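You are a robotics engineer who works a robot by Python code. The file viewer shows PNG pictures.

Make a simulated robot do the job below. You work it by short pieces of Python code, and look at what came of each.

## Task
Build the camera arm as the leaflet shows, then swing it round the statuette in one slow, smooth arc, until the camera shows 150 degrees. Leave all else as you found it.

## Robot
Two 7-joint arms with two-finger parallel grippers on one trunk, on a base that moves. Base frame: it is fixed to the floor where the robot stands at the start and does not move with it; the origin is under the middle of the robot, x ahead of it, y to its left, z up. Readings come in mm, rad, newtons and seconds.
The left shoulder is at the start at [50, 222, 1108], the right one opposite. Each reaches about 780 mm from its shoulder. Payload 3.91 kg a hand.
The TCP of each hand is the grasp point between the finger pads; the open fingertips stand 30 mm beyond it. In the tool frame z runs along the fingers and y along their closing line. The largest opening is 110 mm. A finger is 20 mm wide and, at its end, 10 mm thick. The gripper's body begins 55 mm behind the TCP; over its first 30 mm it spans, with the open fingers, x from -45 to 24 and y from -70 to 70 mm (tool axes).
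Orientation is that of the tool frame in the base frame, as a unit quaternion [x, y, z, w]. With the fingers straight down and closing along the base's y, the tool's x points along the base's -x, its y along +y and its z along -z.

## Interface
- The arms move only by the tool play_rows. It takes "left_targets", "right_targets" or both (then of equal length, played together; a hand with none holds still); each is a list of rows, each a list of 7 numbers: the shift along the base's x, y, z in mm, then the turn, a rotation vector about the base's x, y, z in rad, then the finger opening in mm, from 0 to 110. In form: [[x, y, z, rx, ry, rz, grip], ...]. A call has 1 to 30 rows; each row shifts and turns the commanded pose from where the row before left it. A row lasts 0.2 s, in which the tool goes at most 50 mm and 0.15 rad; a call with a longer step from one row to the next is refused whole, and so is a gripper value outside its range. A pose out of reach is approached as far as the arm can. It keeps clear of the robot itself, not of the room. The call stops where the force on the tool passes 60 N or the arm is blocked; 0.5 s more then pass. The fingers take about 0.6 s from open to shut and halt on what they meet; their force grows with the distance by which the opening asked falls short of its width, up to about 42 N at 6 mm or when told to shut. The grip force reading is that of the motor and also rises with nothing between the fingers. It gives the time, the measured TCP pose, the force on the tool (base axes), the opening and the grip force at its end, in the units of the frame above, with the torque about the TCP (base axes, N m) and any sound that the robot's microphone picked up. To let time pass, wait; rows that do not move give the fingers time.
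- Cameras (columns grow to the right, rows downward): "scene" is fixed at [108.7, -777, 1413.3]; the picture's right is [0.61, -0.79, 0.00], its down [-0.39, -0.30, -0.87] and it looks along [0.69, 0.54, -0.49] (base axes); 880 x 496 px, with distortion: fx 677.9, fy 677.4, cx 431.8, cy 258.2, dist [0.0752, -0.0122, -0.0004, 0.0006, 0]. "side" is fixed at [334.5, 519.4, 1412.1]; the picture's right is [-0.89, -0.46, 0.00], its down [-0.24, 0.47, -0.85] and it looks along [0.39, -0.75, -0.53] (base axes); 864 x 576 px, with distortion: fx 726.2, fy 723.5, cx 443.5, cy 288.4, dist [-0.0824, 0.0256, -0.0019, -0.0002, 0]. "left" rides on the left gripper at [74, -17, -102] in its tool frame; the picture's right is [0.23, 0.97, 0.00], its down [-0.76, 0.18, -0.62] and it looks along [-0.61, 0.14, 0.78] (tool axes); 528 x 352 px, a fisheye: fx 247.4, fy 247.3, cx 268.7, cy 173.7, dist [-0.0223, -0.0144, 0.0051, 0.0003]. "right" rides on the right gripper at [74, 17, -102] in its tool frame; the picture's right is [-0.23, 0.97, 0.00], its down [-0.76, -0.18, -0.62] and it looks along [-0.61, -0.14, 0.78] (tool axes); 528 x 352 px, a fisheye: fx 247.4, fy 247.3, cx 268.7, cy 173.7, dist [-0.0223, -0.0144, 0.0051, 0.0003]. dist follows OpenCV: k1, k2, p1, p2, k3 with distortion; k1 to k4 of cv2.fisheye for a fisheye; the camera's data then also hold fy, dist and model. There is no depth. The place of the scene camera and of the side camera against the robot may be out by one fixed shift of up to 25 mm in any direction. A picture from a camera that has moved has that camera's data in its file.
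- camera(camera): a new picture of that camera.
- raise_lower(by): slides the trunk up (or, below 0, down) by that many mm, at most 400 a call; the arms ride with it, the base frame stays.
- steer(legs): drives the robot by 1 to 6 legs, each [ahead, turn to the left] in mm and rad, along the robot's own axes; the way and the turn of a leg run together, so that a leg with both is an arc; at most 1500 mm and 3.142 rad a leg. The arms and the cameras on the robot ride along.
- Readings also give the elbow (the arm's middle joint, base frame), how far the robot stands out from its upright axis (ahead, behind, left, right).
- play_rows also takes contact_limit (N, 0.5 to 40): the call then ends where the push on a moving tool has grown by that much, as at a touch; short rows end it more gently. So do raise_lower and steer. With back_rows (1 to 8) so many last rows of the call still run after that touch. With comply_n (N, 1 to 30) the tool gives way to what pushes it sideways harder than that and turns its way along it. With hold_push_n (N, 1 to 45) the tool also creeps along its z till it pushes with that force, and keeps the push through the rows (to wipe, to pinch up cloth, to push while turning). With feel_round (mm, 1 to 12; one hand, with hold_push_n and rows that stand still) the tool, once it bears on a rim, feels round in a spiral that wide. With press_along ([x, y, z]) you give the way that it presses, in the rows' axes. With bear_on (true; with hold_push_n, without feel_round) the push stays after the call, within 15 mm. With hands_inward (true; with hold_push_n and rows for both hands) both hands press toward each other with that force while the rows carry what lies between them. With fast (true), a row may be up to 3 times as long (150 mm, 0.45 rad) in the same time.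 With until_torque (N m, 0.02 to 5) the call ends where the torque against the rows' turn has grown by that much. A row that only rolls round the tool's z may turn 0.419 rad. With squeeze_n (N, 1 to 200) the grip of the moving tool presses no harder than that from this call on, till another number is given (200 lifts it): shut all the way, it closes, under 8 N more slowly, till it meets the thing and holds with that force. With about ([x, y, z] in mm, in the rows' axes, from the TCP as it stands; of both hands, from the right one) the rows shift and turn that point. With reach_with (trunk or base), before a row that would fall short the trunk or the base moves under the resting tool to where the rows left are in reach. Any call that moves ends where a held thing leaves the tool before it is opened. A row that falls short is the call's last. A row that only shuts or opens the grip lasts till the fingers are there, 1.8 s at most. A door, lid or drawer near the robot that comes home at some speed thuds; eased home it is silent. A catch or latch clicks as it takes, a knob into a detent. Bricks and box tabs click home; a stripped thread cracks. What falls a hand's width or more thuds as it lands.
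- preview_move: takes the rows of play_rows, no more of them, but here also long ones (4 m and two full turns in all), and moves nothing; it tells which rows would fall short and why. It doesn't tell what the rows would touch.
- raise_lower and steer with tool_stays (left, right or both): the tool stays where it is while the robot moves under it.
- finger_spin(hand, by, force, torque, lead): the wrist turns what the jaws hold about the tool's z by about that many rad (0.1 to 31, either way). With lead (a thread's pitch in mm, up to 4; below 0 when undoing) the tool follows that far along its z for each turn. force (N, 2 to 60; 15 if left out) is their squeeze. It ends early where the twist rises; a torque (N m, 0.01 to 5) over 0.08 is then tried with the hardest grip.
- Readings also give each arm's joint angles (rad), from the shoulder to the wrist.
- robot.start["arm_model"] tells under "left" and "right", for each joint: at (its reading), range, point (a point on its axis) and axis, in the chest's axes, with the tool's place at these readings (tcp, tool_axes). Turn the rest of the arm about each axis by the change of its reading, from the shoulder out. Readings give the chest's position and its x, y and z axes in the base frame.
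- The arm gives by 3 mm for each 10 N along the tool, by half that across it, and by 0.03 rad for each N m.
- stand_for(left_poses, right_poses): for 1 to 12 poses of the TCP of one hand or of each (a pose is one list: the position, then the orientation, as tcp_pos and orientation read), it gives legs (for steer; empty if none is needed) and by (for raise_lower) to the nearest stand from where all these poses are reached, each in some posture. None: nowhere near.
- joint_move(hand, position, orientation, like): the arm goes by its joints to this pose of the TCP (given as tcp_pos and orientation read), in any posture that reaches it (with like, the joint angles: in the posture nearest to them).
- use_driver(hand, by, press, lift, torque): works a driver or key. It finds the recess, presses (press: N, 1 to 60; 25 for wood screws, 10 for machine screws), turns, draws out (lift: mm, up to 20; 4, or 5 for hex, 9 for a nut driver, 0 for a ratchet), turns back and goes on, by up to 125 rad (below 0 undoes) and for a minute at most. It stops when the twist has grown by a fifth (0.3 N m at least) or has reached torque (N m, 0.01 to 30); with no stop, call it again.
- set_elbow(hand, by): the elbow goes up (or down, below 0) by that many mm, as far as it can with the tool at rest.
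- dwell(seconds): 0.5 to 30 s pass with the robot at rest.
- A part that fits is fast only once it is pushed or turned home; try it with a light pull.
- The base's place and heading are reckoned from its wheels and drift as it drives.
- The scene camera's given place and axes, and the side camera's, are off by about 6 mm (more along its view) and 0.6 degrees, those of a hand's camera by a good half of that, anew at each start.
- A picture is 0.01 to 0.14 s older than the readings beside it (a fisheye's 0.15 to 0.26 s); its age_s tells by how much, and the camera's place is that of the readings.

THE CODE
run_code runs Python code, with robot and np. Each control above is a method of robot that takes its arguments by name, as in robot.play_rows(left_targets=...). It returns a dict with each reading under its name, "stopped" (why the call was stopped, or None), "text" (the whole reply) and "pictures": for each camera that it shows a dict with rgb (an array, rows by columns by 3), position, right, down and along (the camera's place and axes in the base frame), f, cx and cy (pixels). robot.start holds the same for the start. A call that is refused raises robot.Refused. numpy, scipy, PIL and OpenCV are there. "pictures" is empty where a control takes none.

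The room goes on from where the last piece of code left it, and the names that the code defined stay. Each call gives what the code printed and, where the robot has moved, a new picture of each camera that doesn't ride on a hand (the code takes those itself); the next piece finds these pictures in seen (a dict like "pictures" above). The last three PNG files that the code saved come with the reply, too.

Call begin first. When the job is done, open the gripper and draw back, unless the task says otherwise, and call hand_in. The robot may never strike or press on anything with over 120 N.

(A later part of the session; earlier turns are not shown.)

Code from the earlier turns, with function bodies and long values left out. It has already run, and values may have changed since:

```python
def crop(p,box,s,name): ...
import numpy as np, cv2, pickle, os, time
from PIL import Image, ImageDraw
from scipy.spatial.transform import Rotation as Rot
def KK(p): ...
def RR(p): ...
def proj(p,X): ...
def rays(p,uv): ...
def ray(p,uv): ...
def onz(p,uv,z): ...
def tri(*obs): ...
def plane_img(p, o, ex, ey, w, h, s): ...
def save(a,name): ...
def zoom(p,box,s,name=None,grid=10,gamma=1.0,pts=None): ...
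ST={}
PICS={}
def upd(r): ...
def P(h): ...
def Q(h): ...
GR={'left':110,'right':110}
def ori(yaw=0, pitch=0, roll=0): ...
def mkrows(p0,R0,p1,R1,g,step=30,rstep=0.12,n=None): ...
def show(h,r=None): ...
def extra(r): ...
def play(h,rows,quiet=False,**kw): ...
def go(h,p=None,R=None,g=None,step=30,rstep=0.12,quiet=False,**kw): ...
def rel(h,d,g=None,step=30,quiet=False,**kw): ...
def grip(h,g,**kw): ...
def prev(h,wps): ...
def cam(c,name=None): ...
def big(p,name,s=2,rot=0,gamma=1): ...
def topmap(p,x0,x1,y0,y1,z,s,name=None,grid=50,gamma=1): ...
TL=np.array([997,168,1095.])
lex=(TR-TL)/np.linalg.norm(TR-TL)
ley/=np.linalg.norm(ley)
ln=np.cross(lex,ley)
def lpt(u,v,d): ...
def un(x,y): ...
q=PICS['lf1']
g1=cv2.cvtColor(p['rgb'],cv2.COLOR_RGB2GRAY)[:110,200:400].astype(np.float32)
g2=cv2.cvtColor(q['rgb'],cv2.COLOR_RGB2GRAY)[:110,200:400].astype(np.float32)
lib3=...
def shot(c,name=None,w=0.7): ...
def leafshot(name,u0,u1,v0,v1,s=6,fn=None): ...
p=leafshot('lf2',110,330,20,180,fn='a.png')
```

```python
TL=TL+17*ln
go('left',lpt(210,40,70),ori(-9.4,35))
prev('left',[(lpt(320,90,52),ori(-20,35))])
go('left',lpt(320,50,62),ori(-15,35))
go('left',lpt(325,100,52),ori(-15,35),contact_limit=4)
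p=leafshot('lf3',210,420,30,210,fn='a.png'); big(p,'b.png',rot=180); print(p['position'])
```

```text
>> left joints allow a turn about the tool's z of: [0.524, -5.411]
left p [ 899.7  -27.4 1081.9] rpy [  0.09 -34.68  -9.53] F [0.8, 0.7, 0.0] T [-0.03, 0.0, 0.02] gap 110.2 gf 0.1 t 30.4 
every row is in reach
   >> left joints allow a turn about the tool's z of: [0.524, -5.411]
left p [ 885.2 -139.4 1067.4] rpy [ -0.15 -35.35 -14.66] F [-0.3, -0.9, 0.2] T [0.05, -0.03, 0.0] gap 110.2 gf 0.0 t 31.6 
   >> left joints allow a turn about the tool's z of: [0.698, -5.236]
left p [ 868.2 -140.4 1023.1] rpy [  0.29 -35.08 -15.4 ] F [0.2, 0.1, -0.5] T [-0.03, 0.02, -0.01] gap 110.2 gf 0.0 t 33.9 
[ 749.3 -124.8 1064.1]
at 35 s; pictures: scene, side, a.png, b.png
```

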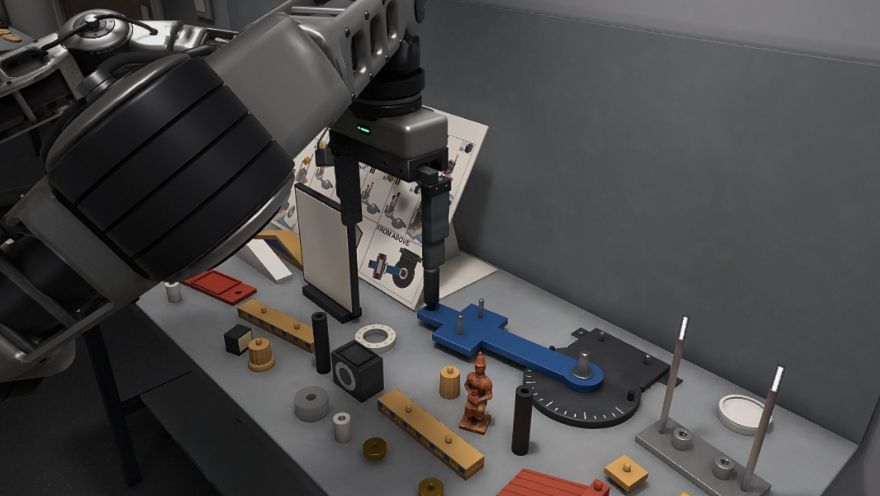

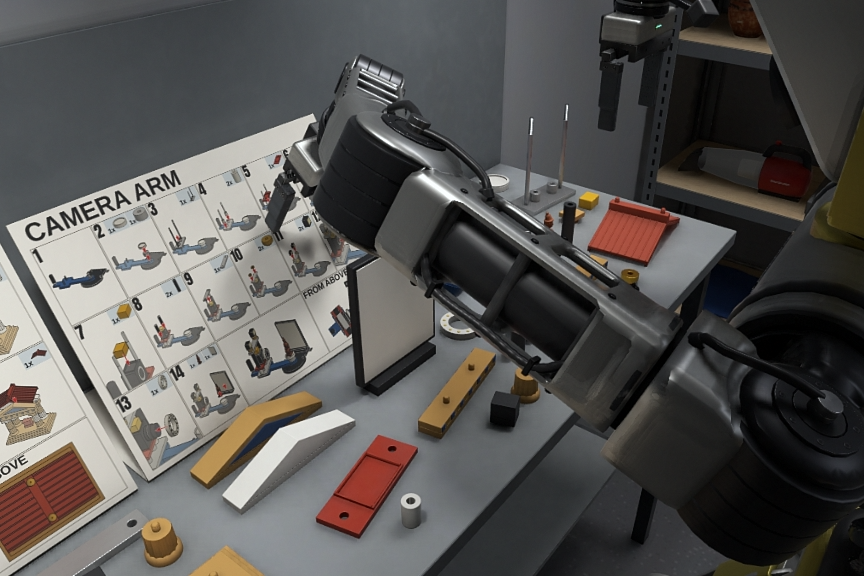

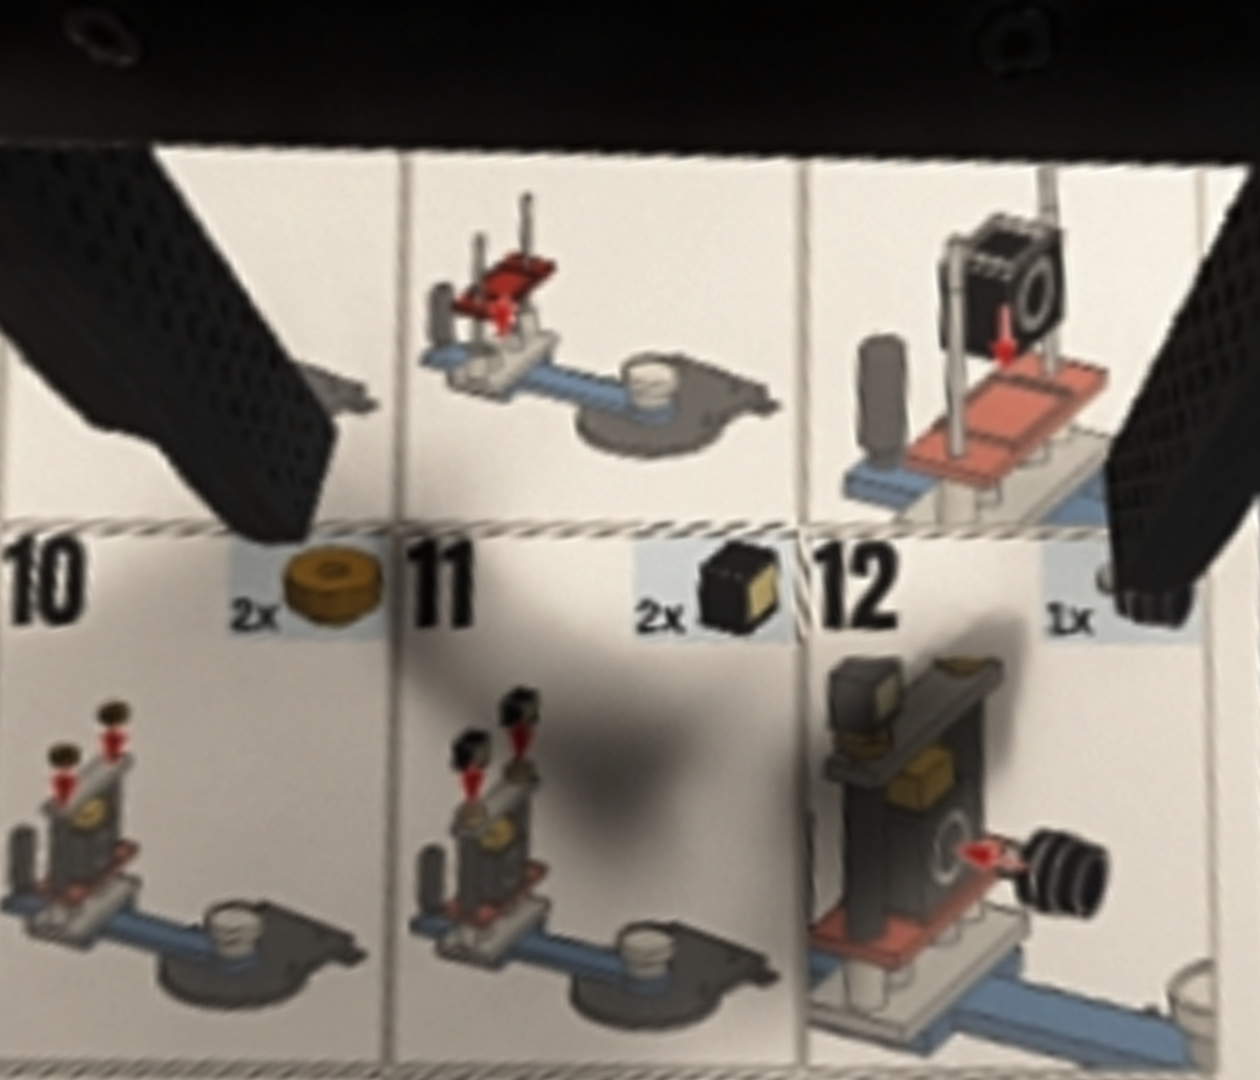

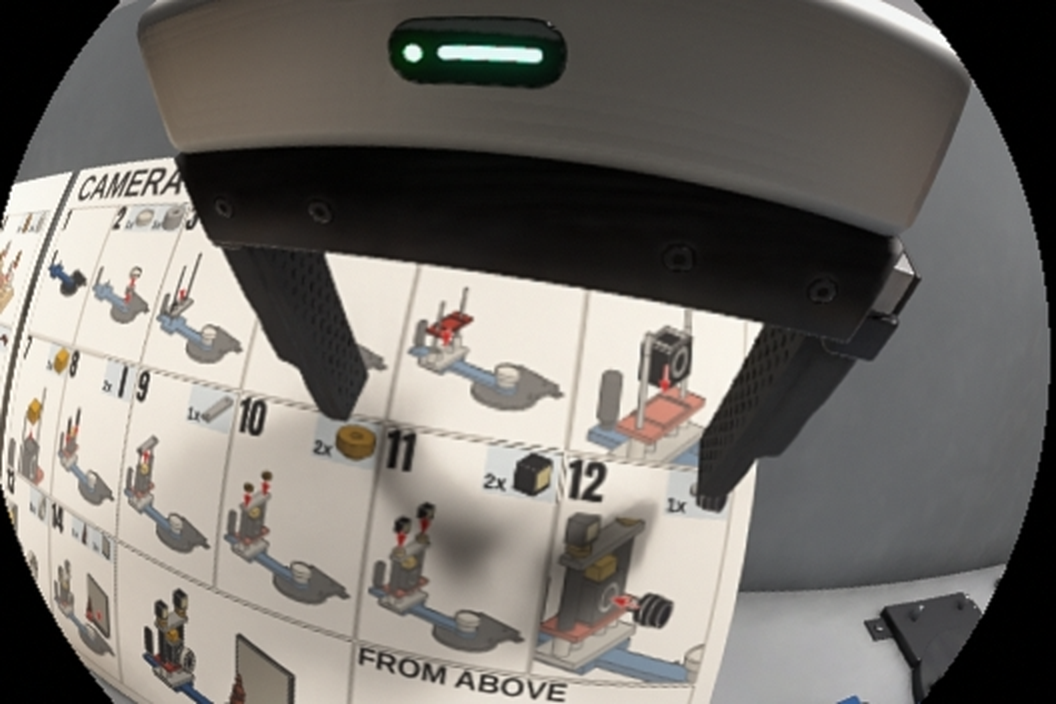

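```python
go('left',[855,-150,1000],ori(-15,12))
go('left',[853,-150,975],ori(-15,12),contact_limit=4)
p=leafshot('lf4',260,420,180,297,s=8,fn='a.png'); print(p['position'])
go('left',[868,-30,975],ori(-15,12),contact_limit=4)
p=leafshot('lf5',130,290,180,297,s=8,fn='b.png'); print(p['position'])
go('left',[880,90,975],ori(-9,20),contact_limit=4)
go('left',[860,95,935],ori(-9,25),contact_limit=4)
p=leafshot('lf6',0,160,150,297,s=8,fn='c.png'); print(p['position'])
```

```text
>> left hand out of reach, approached as far as the arm can: row 4 (row 4: the arm is stretched; short by 3.0 mm and 0.052 rad)
   >> left joints allow a turn about the tool's z of: [0.175, -5.76]
left p [ 854.8 -147.5 1003.5] rpy [  0.08 -14.71 -14.96] F [-0.5, -0.9, -0.1] T [0.0, 0.05, -0.01] gap 110.2 gf 0.0 t 35.9 
   >> left hand out of reach, approached as far as the arm can: row 1 (row 1: the arm is stretched; short by 19.0 mm and 0.035 rad)
   >> left joints allow a turn about the tool's z of: [0.175, -5.76]
left p [ 852.5 -145.5  994.4] rpy [ -0.53 -13.74 -14.87] F [0.0, -1.1, 0.0] T [0.03, 0.0, 0.01] gap 110.2 gf 0.1 t 36.5 
[ 755.9 -137.4 1076.7]
   >> left joints allow a turn about the tool's z of: [0.349, -5.76]
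left p [867.2 -33.  973.2] rpy [  0.23 -12.24 -15.05] F [0.3, 0.3, 0.2] T [0.01, 0.02, -0.01] gap 110.2 gf 0.0 t 42.3 
[ 771.1  -24.9 1057.2]
   >> left joints allow a turn about the tool's z of: [0.349, -5.585]
left p [882.2  91.3 976.4] rpy [ -0.07 -19.53  -9.07] F [0.4, -0.2, 0.5] T [-0.01, -0.01, -0.04] gap 110.2 gf 0.1 t 48.3 
   >> left joints allow a turn about the tool's z of: [0.524, -5.236]
left p [861.9  94.6 933.5] rpy [ -0.07 -25.04  -8.68] F [0.4, -0.3, -0.3] T [-0.01, -0.01, 0.03] gap 110.2 gf 0.0 t 50.6 
[750.1  95.5 994.6]
at 51 s; pictures: scene, side, a.png, b.png, c.png
```

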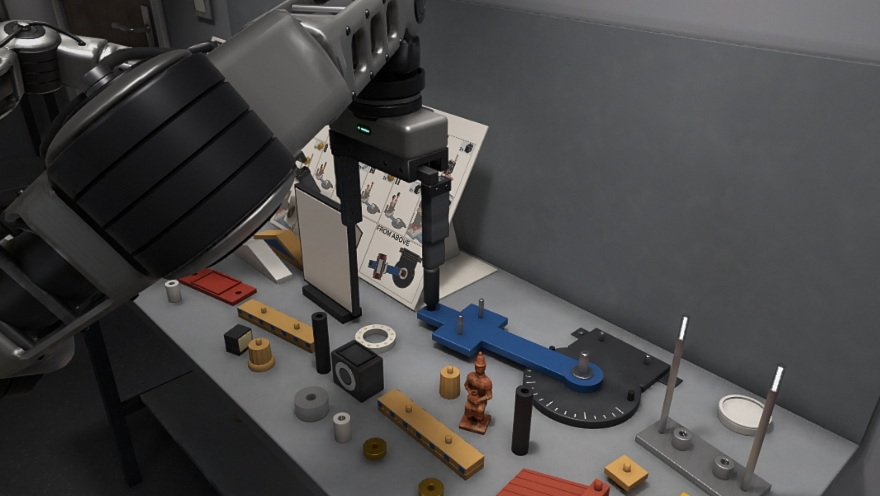

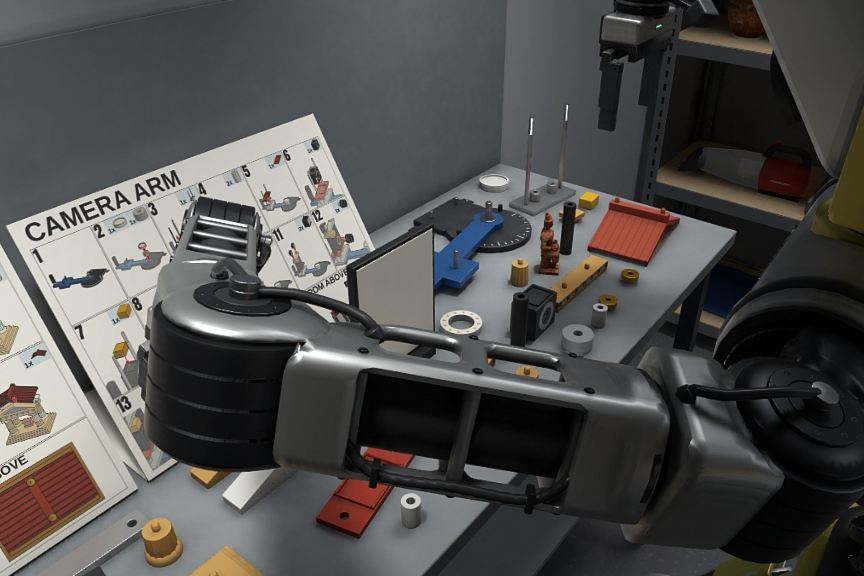

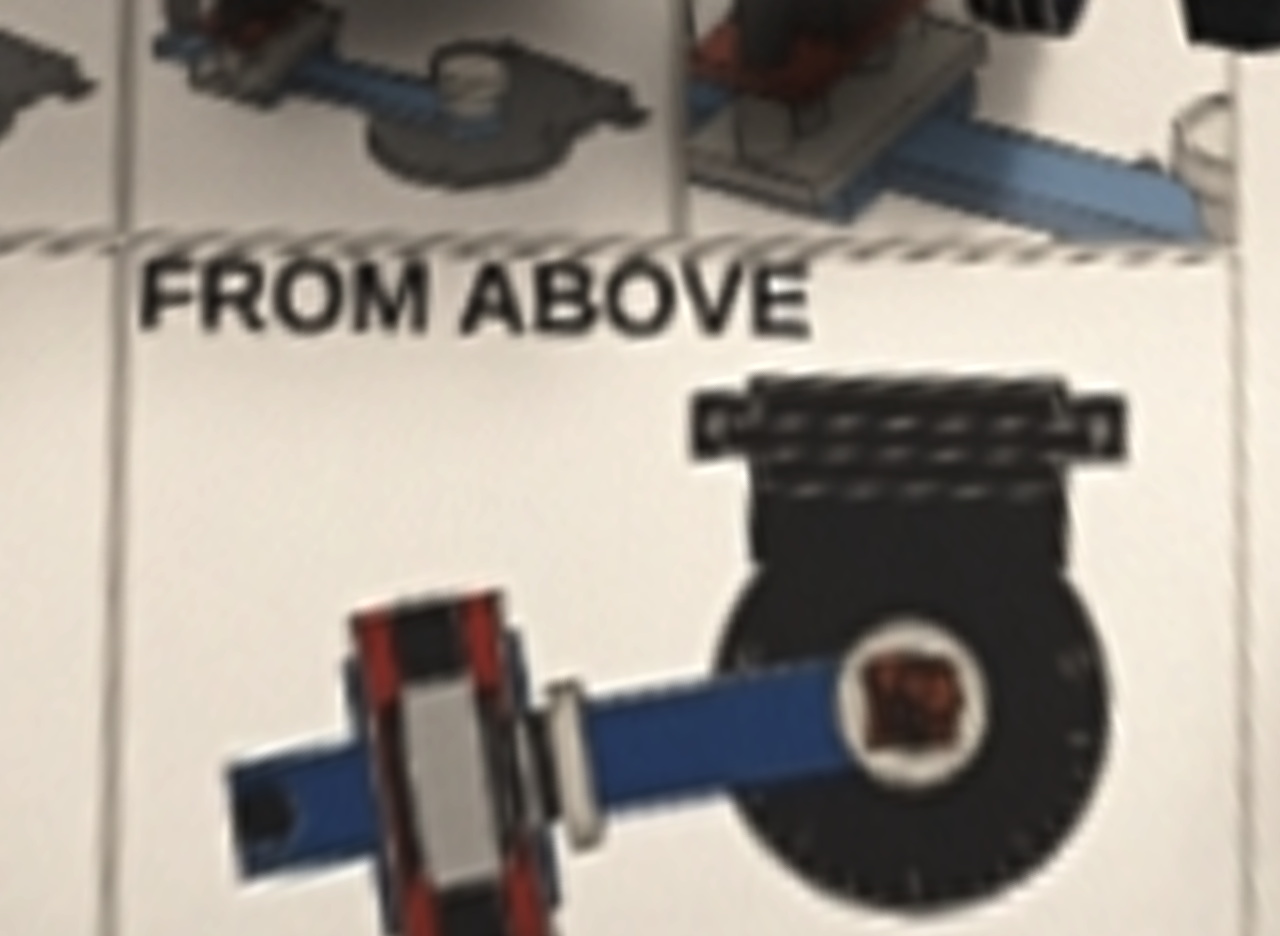

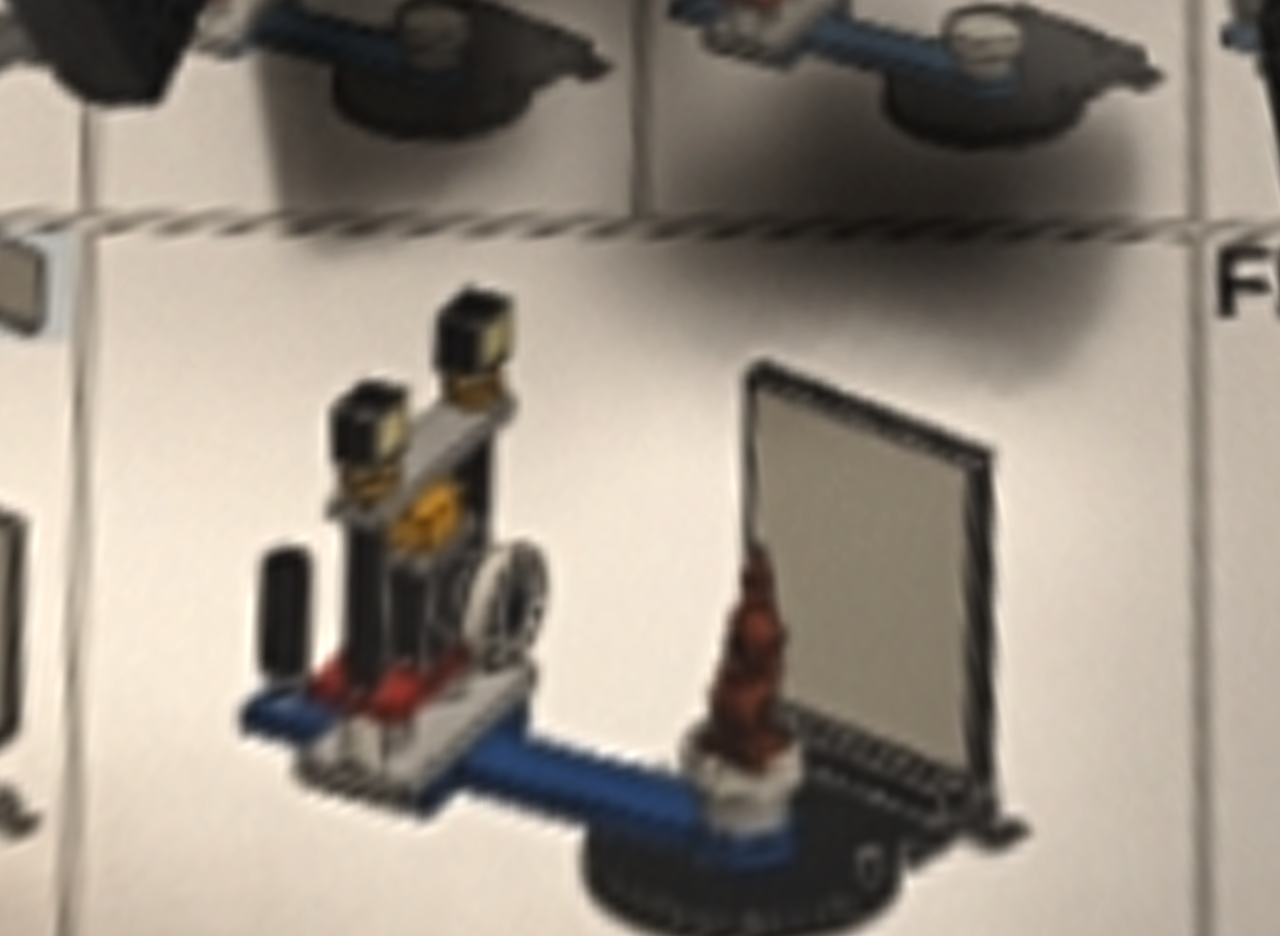

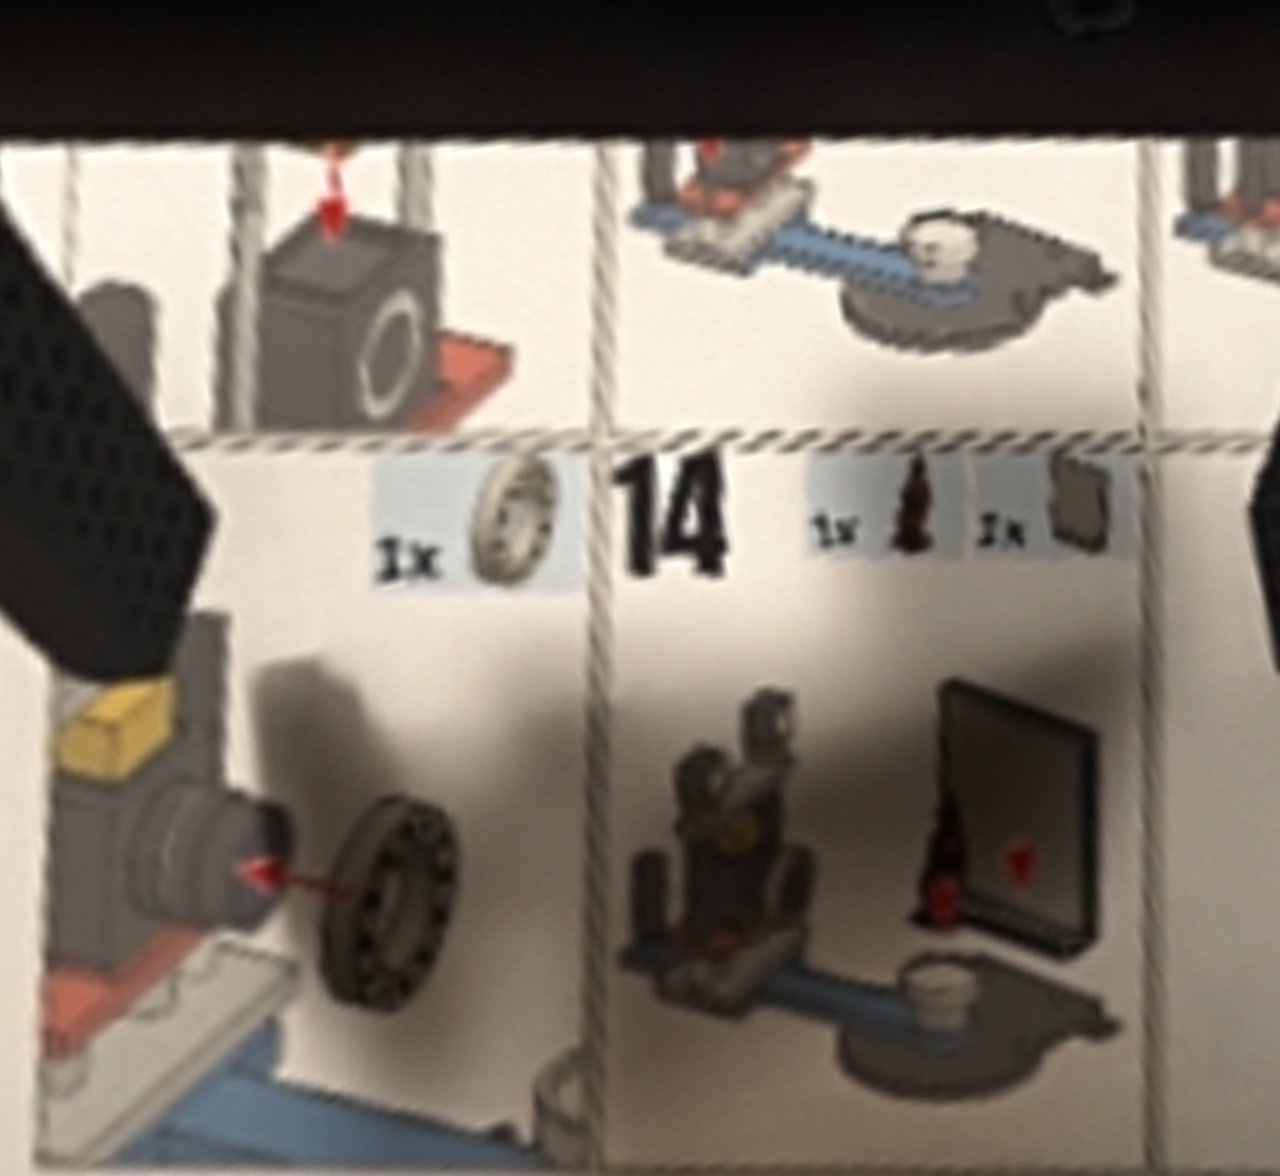

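```python
lib3=r'''
def cam(c,name=None):
    r=upd(robot.camera(camera=c)); p=dict(r['pictures'][c])
    if c in('left','right'):
        p['tcp']=P(c); p['quat']=np.array(ST[c+'_orientation']); p['gap']=ST[c+'_finger_gap']; p['q']=np.array(ST[c+'_joint angles'])
        p['chest']=np.array(ST['chest position']); p['chest_axes']=np.array(ST['chest axes']); p['base']=ST['robot x, y, heading']
    p['cam']=c
    if name: PICS[name]=p; pickle.dump(p,open(f'pic_{name}.pkl','wb'))
    return p
def shot(c,name=None,w=0.7):
    upd(robot.dwell(seconds=w)); return cam(c,name)
def extra(r):
    keys=('clock','left_','right_','trunk travel','robot x','stands out','chest ','at ','left joints allow','right joints allow')
    for l in r['text'].split('\n'):
        if l.strip() and not l.startswith(keys): print('   >>',l)
def arm(h): print(h,'q',ST[h+'_joint angles'],'elbow',ST[h+'_elbow'],'chest',ST['chest position'],'base',ST['robot x, y, heading'])
'''
open('lib3.py','w').write(lib3); exec(lib3)
go('left',[830,110,1000],ori(-9,20))
go('left',[720,200,1090],ori(-9,10))
r=upd(robot.raise_lower(by=80)); arm('left'); arm('right')
go('right',[600,-330,1150],ori(-100,0))
go('right',[620,-250,1150],ori(-190,0))
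go('right',[620,-200,1150],ori(-190,15))
arm('right')
p=shot('right','body'); big(p,'a.png',gamma=0.6)
```

```text
left p [ 829.1  111.3 1000.7] rpy [  0.03 -20.45  -9.21] F [-0.2, 0.2, 0.2] T [-0.01, 0.04, 0.02] gap 110.2 gf 0.0 t 52.3 
left p [ 717.9  199.  1091.5] rpy [  0.1  -10.12  -8.88] F [0.4, 0.6, -0.8] T [0.0, 0.03, 0.02] gap 110.2 gf 0.0 t 54.0 
left q [2.279, 1.052, -1.922, 1.747, -1.3, 1.648, -2.473] elbow [483.9, 404.4, 1291.2] chest [232.1, -36.4, 1188.5] base [231.6, -36.4, -0.165]
right q [-0.368, 2.232, 0.714, 1.791, -0.925, 1.646, -2.541] elbow [289.7, -500.8, 1364.5] chest [232.1, -36.4, 1188.5] base [231.6, -36.4, -0.165]
right p [ 597.6 -328.3 1151.1] rpy [ -0.31  -0.19 -99.98] F [-0.7, 0.7, -0.3] T [-0.05, 0.02, 0.0] gap 109.9 gf 0.1 t 58.7 
right p [ 622.7 -250.6 1149.6] rpy [  0.44   0.27 169.67] F [-0.6, -0.4, -0.2] T [0.01, 0.02, 0.01] gap 109.9 gf 0.0 t 61.9 
   >> right hand out of reach, approached as far as the arm can: row 2 (row 2: joint 1, 2 at its end (1 is at the shoulder); short by 10.0 mm and 0.052 rad)
right p [ 618.3 -226.6 1149.8] rpy [ -0.09  -7.03 170.23] F [0.2, -0.5, -0.5] T [0.01, 0.01, 0.0] gap 109.9 gf 0.0 t 62.7 
right q [-1.148, 2.562, 1.504, 1.651, -1.091, 1.761, 1.112] elbow [454.4, -446.5, 1294.1] chest [232.0, -34.7, 1187.1] base [231.5, -36.4, -0.165]
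at 63 s; pictures: scene, side, a.png
```

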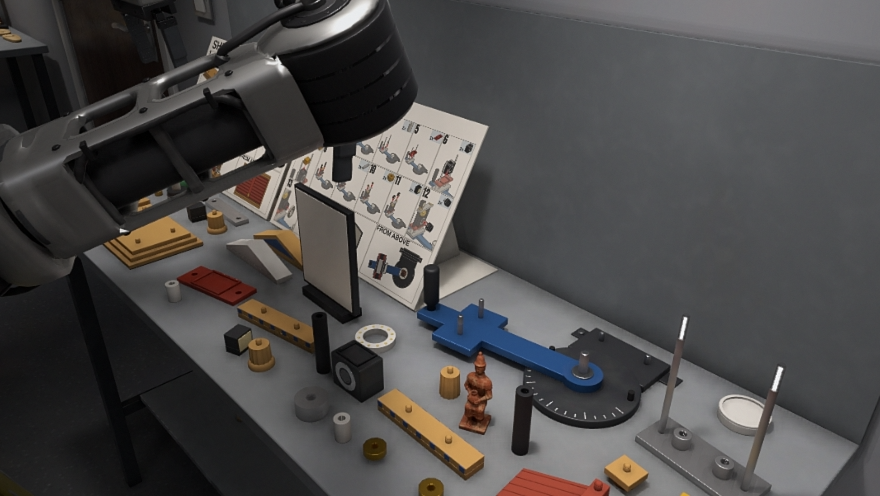

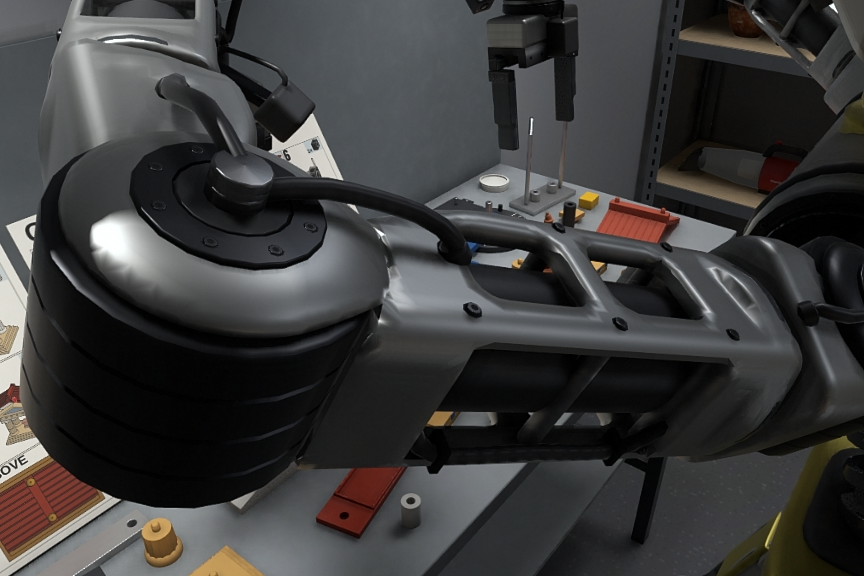

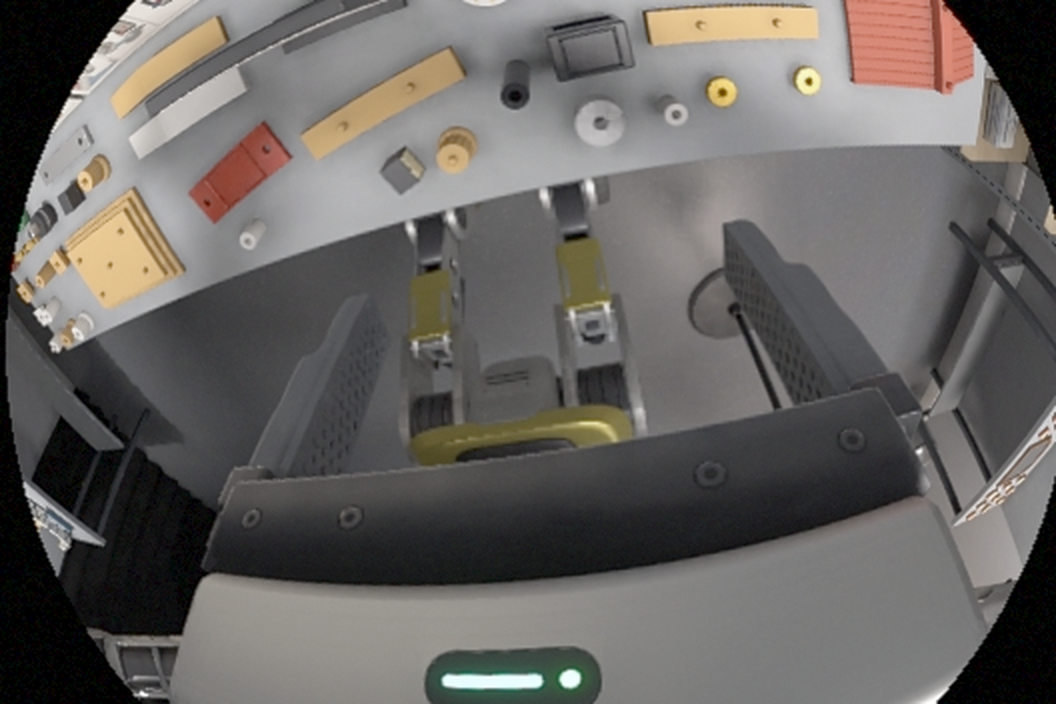

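```python
go('right',[640,-400,1030+60],ori(-215,0))
arm('right')
p=shot('right','body2'); big(p,'a.png',gamma=0.6)
print(onz(PICS['body'],(368,155),20))
```

```text
right p [ 637.9 -401.8 1091.2] rpy [ -0.22  -0.07 144.72] F [0.9, 0.9, 0.0] T [0.0, 0.02, 0.0] gap 109.9 gf 0.0 t 65.3 
right q [-0.897, 2.258, 0.932, 1.641, -1.164, 1.463, 1.052] elbow [370.3, -506.7, 1302.5] chest [232.2, -34.9, 1187.1] base [231.6, -36.4, -0.165]
[-572.89 -516.18   20.  ]
at 66 s; pictures: scene, side, a.png
```

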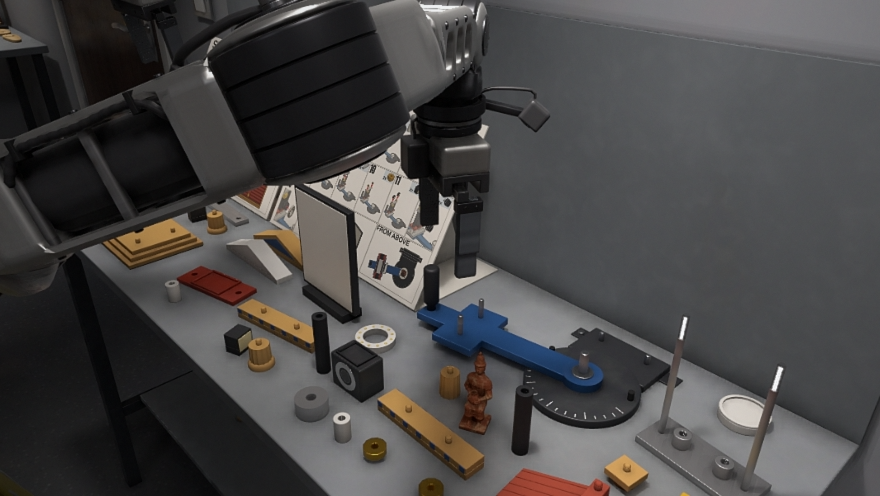

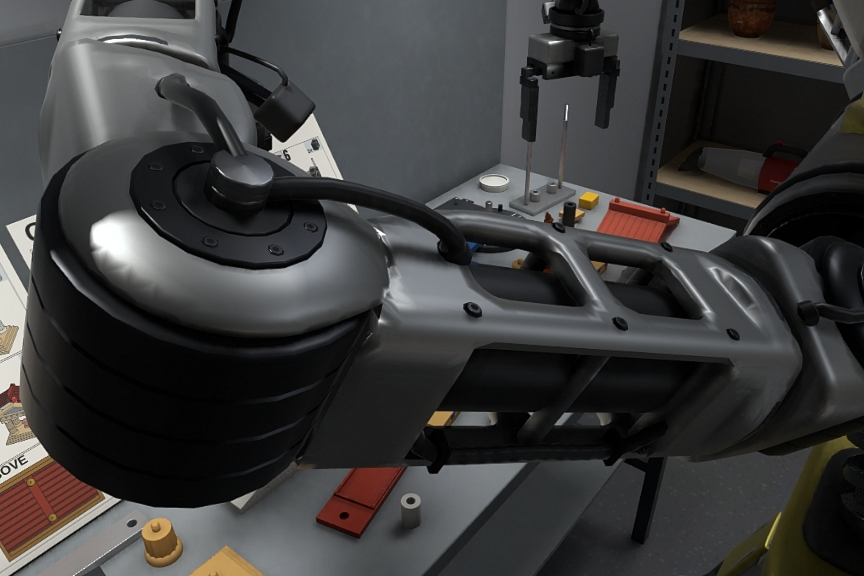

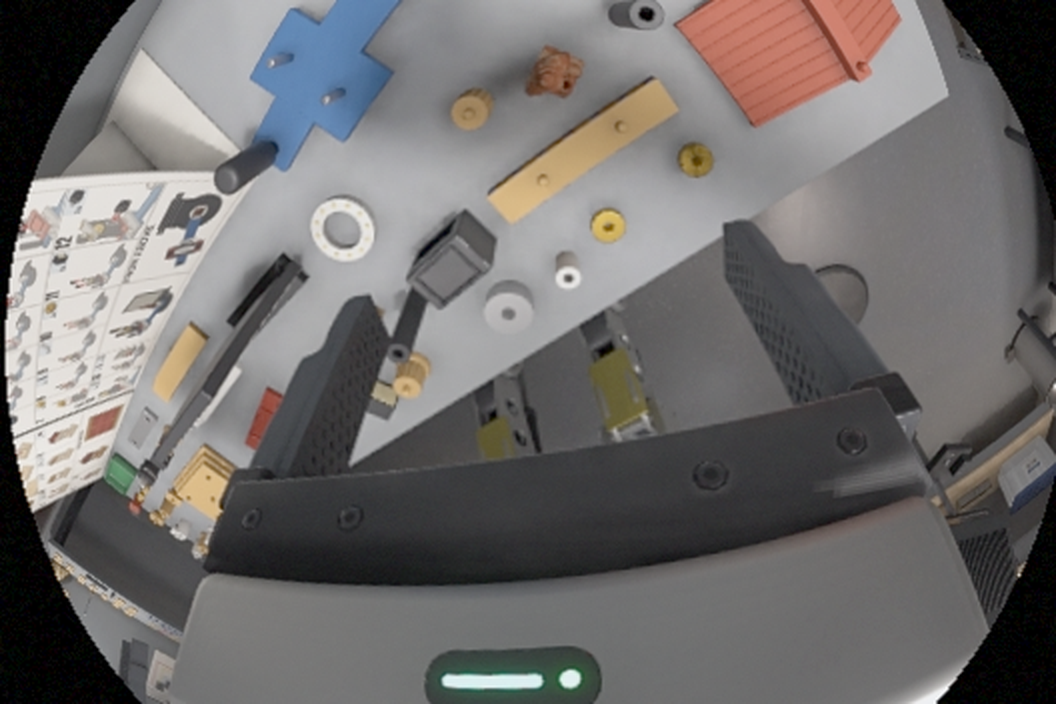

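```python
b=PICS['body']; base=np.array([231.6,-36.4,0]); Rb=Rot.from_euler('z',-0.165)
for z in [800,850,900,950]: print(z,Rb.inv().apply(onz(b,(262,211),z)-base),Rb.inv().apply(onz(b,(305,204),z)-base),Rb.inv().apply(onz(b,(208,217),z)-base))
print(Rb.inv().apply(tri((b,(296,156)),(PICS['body2'],(314,213)))[0]-base))
AM=robot.start['arm_model']
def fk(h,q,chest=None,axes=None):
    m=AM[h]; T=np.eye(4)
    for i in range(7):
        ax=np.array(m['axis'][i]); pt=np.array(m['point'][i]); R=Rot.from_rotvec(ax/np.linalg.norm(ax)*(q[i]-m['at'][i])).as_matrix()
        A=np.eye(4);A[:3,:3]=R;A[:3,3]=pt-R@pt; T=T@A
    p=T[:3,:3]@np.array(m['tcp'])+T[:3,3]; R=T[:3,:3]@np.array(m['tool_axes']).T
    if chest is not None:
        C=np.array(axes).T; p=C@p+chest; R=C@R
    return p,R
for k in ['body','body2']:
    p=PICS[k]; pp,R=fk('right',p['q'],p['chest'],p['chest_axes']); print(pp,p['tcp'],np.degrees((Rot.from_matrix(R)*Rot.from_quat(p['quat']).inv()).as_rotvec()),p['chest_axes'].tolist())
for i in range(3):
    upd(robot.dwell(seconds=0.5)); print(ST['right_tcp_pos'],ST['right_orientation'],ST['right_joint angles'],ST['chest position'],ST['robot x, y, heading'])
```

```text
800 [-93.88   7.12 800.  ] [ -94.68 -124.77  800.  ] [-83.99 183.33 800.  ]
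850 [-26.93  -9.84 850.  ] [ -27.64 -126.83  850.  ] [-18.16 146.46 850.  ]
900 [ 40.02 -26.8  900.  ] [  39.41 -128.89  900.  ] [ 47.67 109.59 900.  ]
950 [106.97 -43.76 950.  ] [ 106.45 -130.95  950.  ] [113.51  72.73 950.  ]
[  56.2  -124.98  746.59]
[ 619.54 -225.52 1149.77] [ 618.3 -226.6 1149.5] [ 0.   -0.1  -0.18] [[0.9866, -0.1633, 0.0], [0.1633, 0.9866, 0.0], [0.0, 0.0, 1.0]]
[ 640.24 -399.42 1091.08] [ 638.2 -401.5 1091.5] [0.01 0.03 0.14] [[0.9866, -0.1633, 0.0], [0.1633, 0.9866, 0.0], [0.0, 0.0, 1.0]]
[638.2, -401.4, 1091.5] [0.953, -0.303, 0.0, -0.001] [-0.897, 2.26, 0.934, 1.641, -1.164, 1.463, 1.052] [232.2, -34.9, 1187.1] [231.6, -36.4, -0.165]
[638.2, -401.4, 1091.5] [0.953, -0.303, 0.0, -0.002] [-0.897, 2.26, 0.934, 1.641, -1.164, 1.463, 1.052] [232.2, -34.9, 1187.1] [231.6, -36.4, -0.165]
[638.2, -401.4, 1091.5] [0.953, -0.303, 0.0, -0.002] [-0.897, 2.26, 0.934, 1.641, -1.164, 1.463, 1.052] [232.2, -34.9, 1187.1] [231.6, -36.4, -0.165]
at 67 s; pictures: scene, side
```

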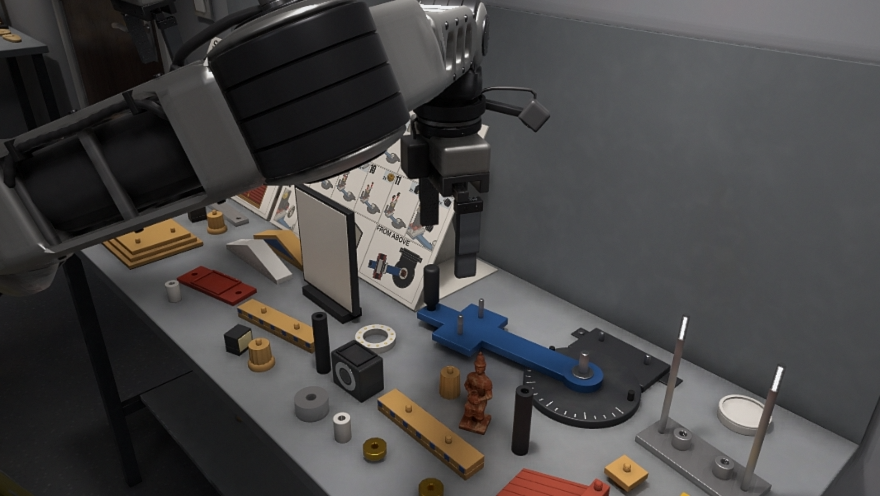

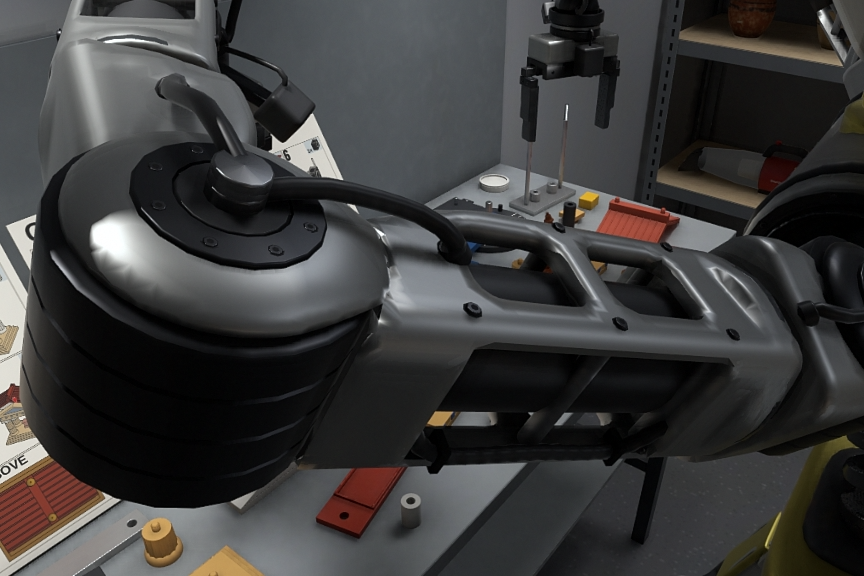

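```python
lib4=r'''
def reach(h,p,R):
    rows=mkrows(P(h),Q(h),p,R,GR[h],n=1)
    r=robot.preview_move(**{h+'_targets':rows}); return 'every row is in reach' in r['text'], r['text']
def sgo(h,p=None,R=None,**kw):
    p=P(h) if p is None else p; R=Q(h) if R is None else R
    ok,t=reach(h,p,R)
    if not ok: print('NOT REACHED',np.array(p),t); return None
    return go(h,p,R,**kw)
'''
open('lib4.py','w').write(lib4); exec(lib4)
go('right',[700,-300,1130],ori(-9,10,200))
views=[([800,-200,1110],-5,40,200),([820,-150,1095],0,50,170),([800,-170,1110],15,45,140),([820,-130,1100],0,35,110),([800,-160,1120],10,55,80),([830,-140,1095],-10,45,50),([790,-170,1120],15,40,20),([830,-150,1095],0,55,0),([780,-220,1130],20,55,0),([840,-120,1090],-15,30,0),([790,-130,1100],0,20,0),([820,-200,1100],25,35,10)]
CR=[]
for i,(p,y,pi,ro) in enumerate(views):
    if sgo('right',p,ori(y,pi,ro),quiet=True) is None: continue
    CR.append(shot('right',f'cr{i}')); print(i,ST['right_elbow'],ST['chest position'])
def sheet(ps,name,cols=3,s=1):
    rows=(len(ps)+cols-1)//cols; h,w=ps[0].shape[:2]
    A=np.zeros((rows*h,cols*w,3),np.uint8)
    for i,a in enumerate(ps): A[i//cols*h:(i//cols+1)*h,i%cols*w:(i%cols+1)*w]=a
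    im=Image.fromarray(A); im.resize((int(im.width*s),int(im.height*s)),Image.LANCZOS).save(name)
sheet([p['rgb'] for p in CR],'a.png',4,0.6)
```

```text
right p [ 703.1 -297.8 1129.9] rpy [ -3.32   9.45 150.54] F [0.3, -0.5, 0.0] T [-0.02, -0.06, -0.01] gap 109.9 gf 0.0 t 68.9 
NOT REACHED [ 800 -200 1110] right hand would fall short: row 1 (row 1: joint 1, 2 at its end (1 is at the shoulder); short by 87.0 mm and 0.314 rad; another posture of the arm reaches the last pose; with reach_with the robot looks for a place from which the rows are in reach)
NOT REACHED [ 820 -150 1095] right hand would fall short: row 1 (row 1: joint 1, 2 at its end (1 is at the shoulder); short by 144.0 mm and 0.716 rad; another posture of the arm reaches the last pose; with reach_with the robot looks for a place from which the rows are in reach)
NOT REACHED [ 800 -170 1110] right hand would fall short: row 1 (row 1: joint 1, 2 at its end (1 is at the shoulder); short by 99.0 mm and 0.925 rad; another posture of the arm reaches the last pose; with reach_with the robot looks for a place from which the rows are in reach)
NOT REACHED [ 820 -130 1100] right hand would fall short: row 1 (row 1: joint 1, 2 at its end (1 is at the shoulder); short by 177.0 mm and 1.501 rad; another posture of the arm reaches the last pose; with reach_with the robot looks for a place from which the rows are in reach)
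NOT REACHED [ 800 -160 1120] right hand would fall short: row 1 (row 1: joint 1, 2 at its end (1 is at the shoulder); short by 140.0 mm and 2.025 rad; another posture of the arm reaches the last pose; with reach_with the robot looks for a place from which the rows are in reach)
NOT REACHED [ 830 -140 1095] right hand would fall short: row 1 (row 1: joint 1, 2 at its end (1 is at the shoulder); short by 187.0 mm and 2.374 rad; another posture of the arm reaches the last pose; with reach_with the robot looks for a place from which the rows are in reach)
NOT REACHED [ 790 -170 1120] right hand would fall short: row 1 (row 1: joint 2, 7 at its end (1 is at the shoulder); short by 53.0 mm and 0.925 rad; another posture of the arm reaches the last pose; with reach_with the robot looks for a place from which the rows are in reach)
NOT REACHED [ 830 -150 1095] right hand would fall short: row 1 (row 1: joint 2, 7 at its end (1 is at the shoulder); short by 76.0 mm and 1.03 rad; another posture of the arm reaches the last pose; with reach_with the robot looks for a place from which the rows are in reach)
NOT REACHED [ 780 -220 1130] right hand would fall short: row 1 (row 1: joint 2, 7 at its end (1 is at the shoulder); short by 21.0 mm and 0.436 rad; another posture of the arm reaches the last pose; with reach_with the robot looks for a place from which the rows are in reach)
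NOT REACHED [ 840 -120 1090] right hand would fall short: row 1 (row 1: joint 1, 2 at its end (1 is at the shoulder); short by 179.0 mm and 2.251 rad; another posture of the arm reaches the last pose; with reach_with the robot looks for a place from which the rows are in reach)
NOT REACHED [ 790 -130 1100] right hand would fall short: row 1 (row 1: joint 1, 2 at its end (1 is at the shoulder); short by 154.0 mm and 2.112 rad; another posture of the arm reaches the last pose; with reach_with the robot looks for a place from which the rows are in reach)
NOT REACHED [ 820 -200 1100] right hand would fall short: row 1 (row 1: joint 1, 2 at its end (1 is at the shoulder); short by 99.0 mm and 1.518 rad; another posture of the arm reaches the last pose; with reach_with the robot looks for a place from which the rows are in reach)
Traceback (most recent call last):
  File "code21", line 24, in <module>
    sheet([p['rgb'] for p in CR],'a.png',4,0.6)
    ~~~~~^^^^^^^^^^^^^^^^^^^^^^^^^^^^^^^^^^^^^^
  File "code21", line 20, in sheet
    rows=(len(ps)+cols-1)//cols; h,w=ps[0].shape[:2]
                                     ~~^^^
IndexError: list index out of range
at 69 s; pictures: scene, side
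```

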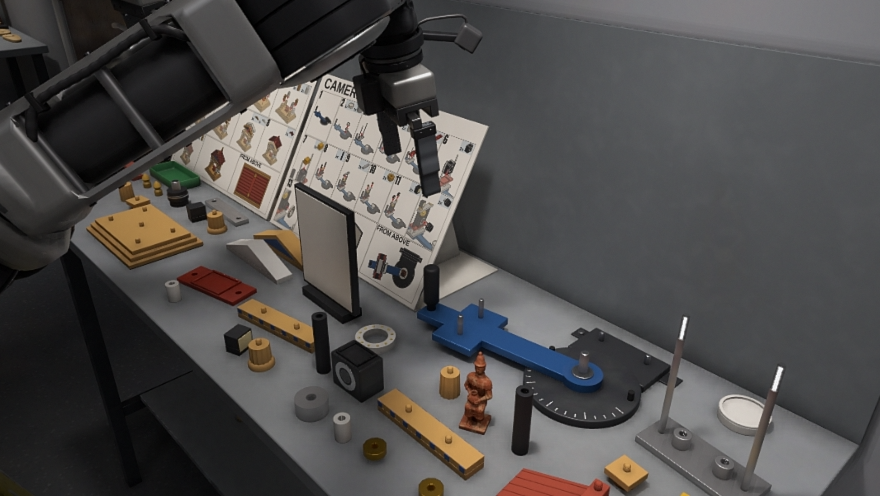

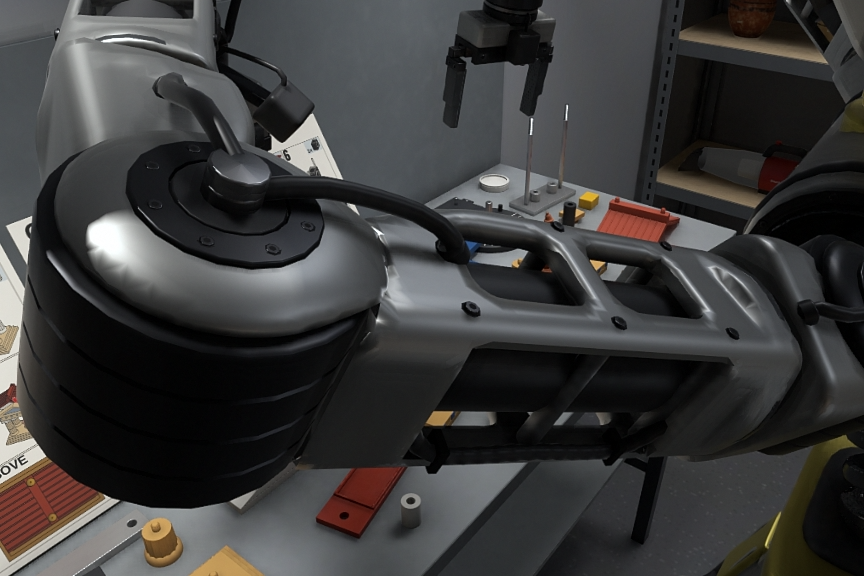

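```python
lib5=r'''
AM=robot.start['arm_model']
def fkall(h,q):
    m=AM[h]; T=np.eye(4); pts=[];axs=[]
    for i in range(7):
        ax=np.array(m['axis'][i]); ax=ax/np.linalg.norm(ax); pt=np.array(m['point'][i])
        pts.append(T[:3,:3]@pt+T[:3,3]); axs.append(T[:3,:3]@ax)
        R=Rot.from_rotvec(ax*(q[i]-m['at'][i])).as_matrix()
        A=np.eye(4);A[:3,:3]=R;A[:3,3]=pt-R@pt; T=T@A
    return T[:3,:3]@np.array(m['tcp'])+T[:3,3], T[:3,:3]@np.array(m['tool_axes']).T, np.array(pts), np.array(axs)
def chest(): return np.array(ST['chest position']),np.array(ST['chest axes']).T
def fk(h,q,c=None):
    c0,C=chest() if c is None else c; p,R,pts,_=fkall(h,q); return C@p+c0,C@R,pts@C.T+c0
def ik(h,p,R,q0,c=None,it=60,qref=None):
    c0,C=chest() if c is None else c; pt=C.T@(np.array(p,float)-c0); Rt=C.T@R.as_matrix(); q=np.array(q0,float); rg=np.array(AM[h]['range'])
    for k in range(it):
        pp,RR_,pts,axs=fkall(h,q); e=np.r_[(pt-pp)/300,Rot.from_matrix(Rt@RR_.T).as_rotvec()]
        J=np.r_[np.cross(axs,pp-pts).T/300,axs.T]
        Ji=J.T@np.linalg.inv(J@J.T+1e-3*np.eye(6)); dq=Ji@e
        if qref is not None and k<it-15: dq+=(np.eye(7)-Ji@J)@(np.array(qref)-q)*0.2
        dq*=min(1,0.4/max(1e-9,np.abs(dq).max())); q=np.clip(q+dq,rg[:,0]+.02,rg[:,1]-.02)
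    pp,RR_,_,_=fkall(h,q)
    return q,np.linalg.norm(pp-pt),np.linalg.norm(Rot.from_matrix(Rt@RR_.T).as_rotvec())
def jpath(h,q1,n=8):
    q0=np.array(ST[h+'_joint angles'])
    for t in np.linspace(0,1,n):
        p,R,pts=fk(h,q0+(np.array(q1)-q0)*t); print('  tcp',p,'elbow',pts[3],'wrist',pts[5],'z',R[:,2])
'''
open('lib5.py','w').write(lib5); exec(lib5)
go('right',[560,-430,1150],ori(-110,0))
go('right',[460,-560,1120],ori(-60,0)); arm('right')
q=np.array(ST['right_joint angles']); q1=q.copy(); q1[0]+=np.pi; q1[1]=np.pi-q[1]; q1[2]-=np.pi
q1,e,er=ik('right',P('right'),Q('right'),q1); print(q1,e,er); jpath('right',q1)
```

```text
right p [ 559.5 -430.3 1149.2] rpy [  -0.03    0.16 -109.95] F [1.0, 0.4, 0.5] T [-0.01, 0.0, 0.03] gap 109.9 gf 0.1 t 72.3 
right p [ 459.6 -559.5 1118.2] rpy [  0.1    0.06 -60.  ] F [-0.6, 0.0, 0.2] T [0.0, 0.0, -0.03] gap 109.9 gf 0.0 t 74.7 
right q [-0.665, 1.491, 1.105, 1.855, -1.506, 2.007, -2.025] elbow [198.6, -557.4, 1185.1] chest [230.1, -36.3, 1194.6] base [231.6, -36.4, -0.165]
[ 2.43  1.65 -1.99  1.85 -1.5   1.99 -2.02] 2.996378809384893 0.015756285745724245
  tcp [ 459.19 -559.69 1117.77] elbow [ 197.88 -558.38 1184.42] wrist [ 458.92 -559.69 1307.77] z [ 0.  0. -1.]
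  tcp [ 470.31 -551.99 1119.55] elbow [ 208.64 -559.89 1186.37] wrist [ 469.61 -550.98 1309.54] z [ 0.   -0.01 -1.  ]
  tcp [ 476.43 -548.68 1124.8 ] elbow [ 214.68 -560.64 1192.78] wrist [ 475.84 -543.88 1314.74] z [ 0.   -0.03 -1.  ]
  tcp [ 476.8  -550.01 1130.54] elbow [ 214.83 -560.61 1199.93] wrist [ 476.51 -540.96 1320.32] z [ 0.   -0.05 -1.  ]
  tcp [ 472.51 -554.49 1133.95] elbow [ 210.1  -560.01 1204.22] wrist [ 472.43 -542.97 1323.6 ] z [ 0.   -0.06 -1.  ]
  tcp [ 466.28 -559.4  1133.  ] elbow [ 203.28 -559.2  1203.26] wrist [ 465.92 -548.71 1322.7 ] z [ 0.   -0.06 -1.  ]
  tcp [ 461.81 -561.77 1127.23] elbow [ 198.07 -558.57 1196.62] wrist [ 460.42 -555.46 1317.12] z [ 0.01 -0.03 -1.  ]
  tcp [ 462.6  -559.32 1118.21] elbow [ 197.91 -558.43 1186.04] wrist [ 459.52 -559.84 1308.18] z [ 0.02  0.   -1.  ]
at 75 s; pictures: scene, side
```

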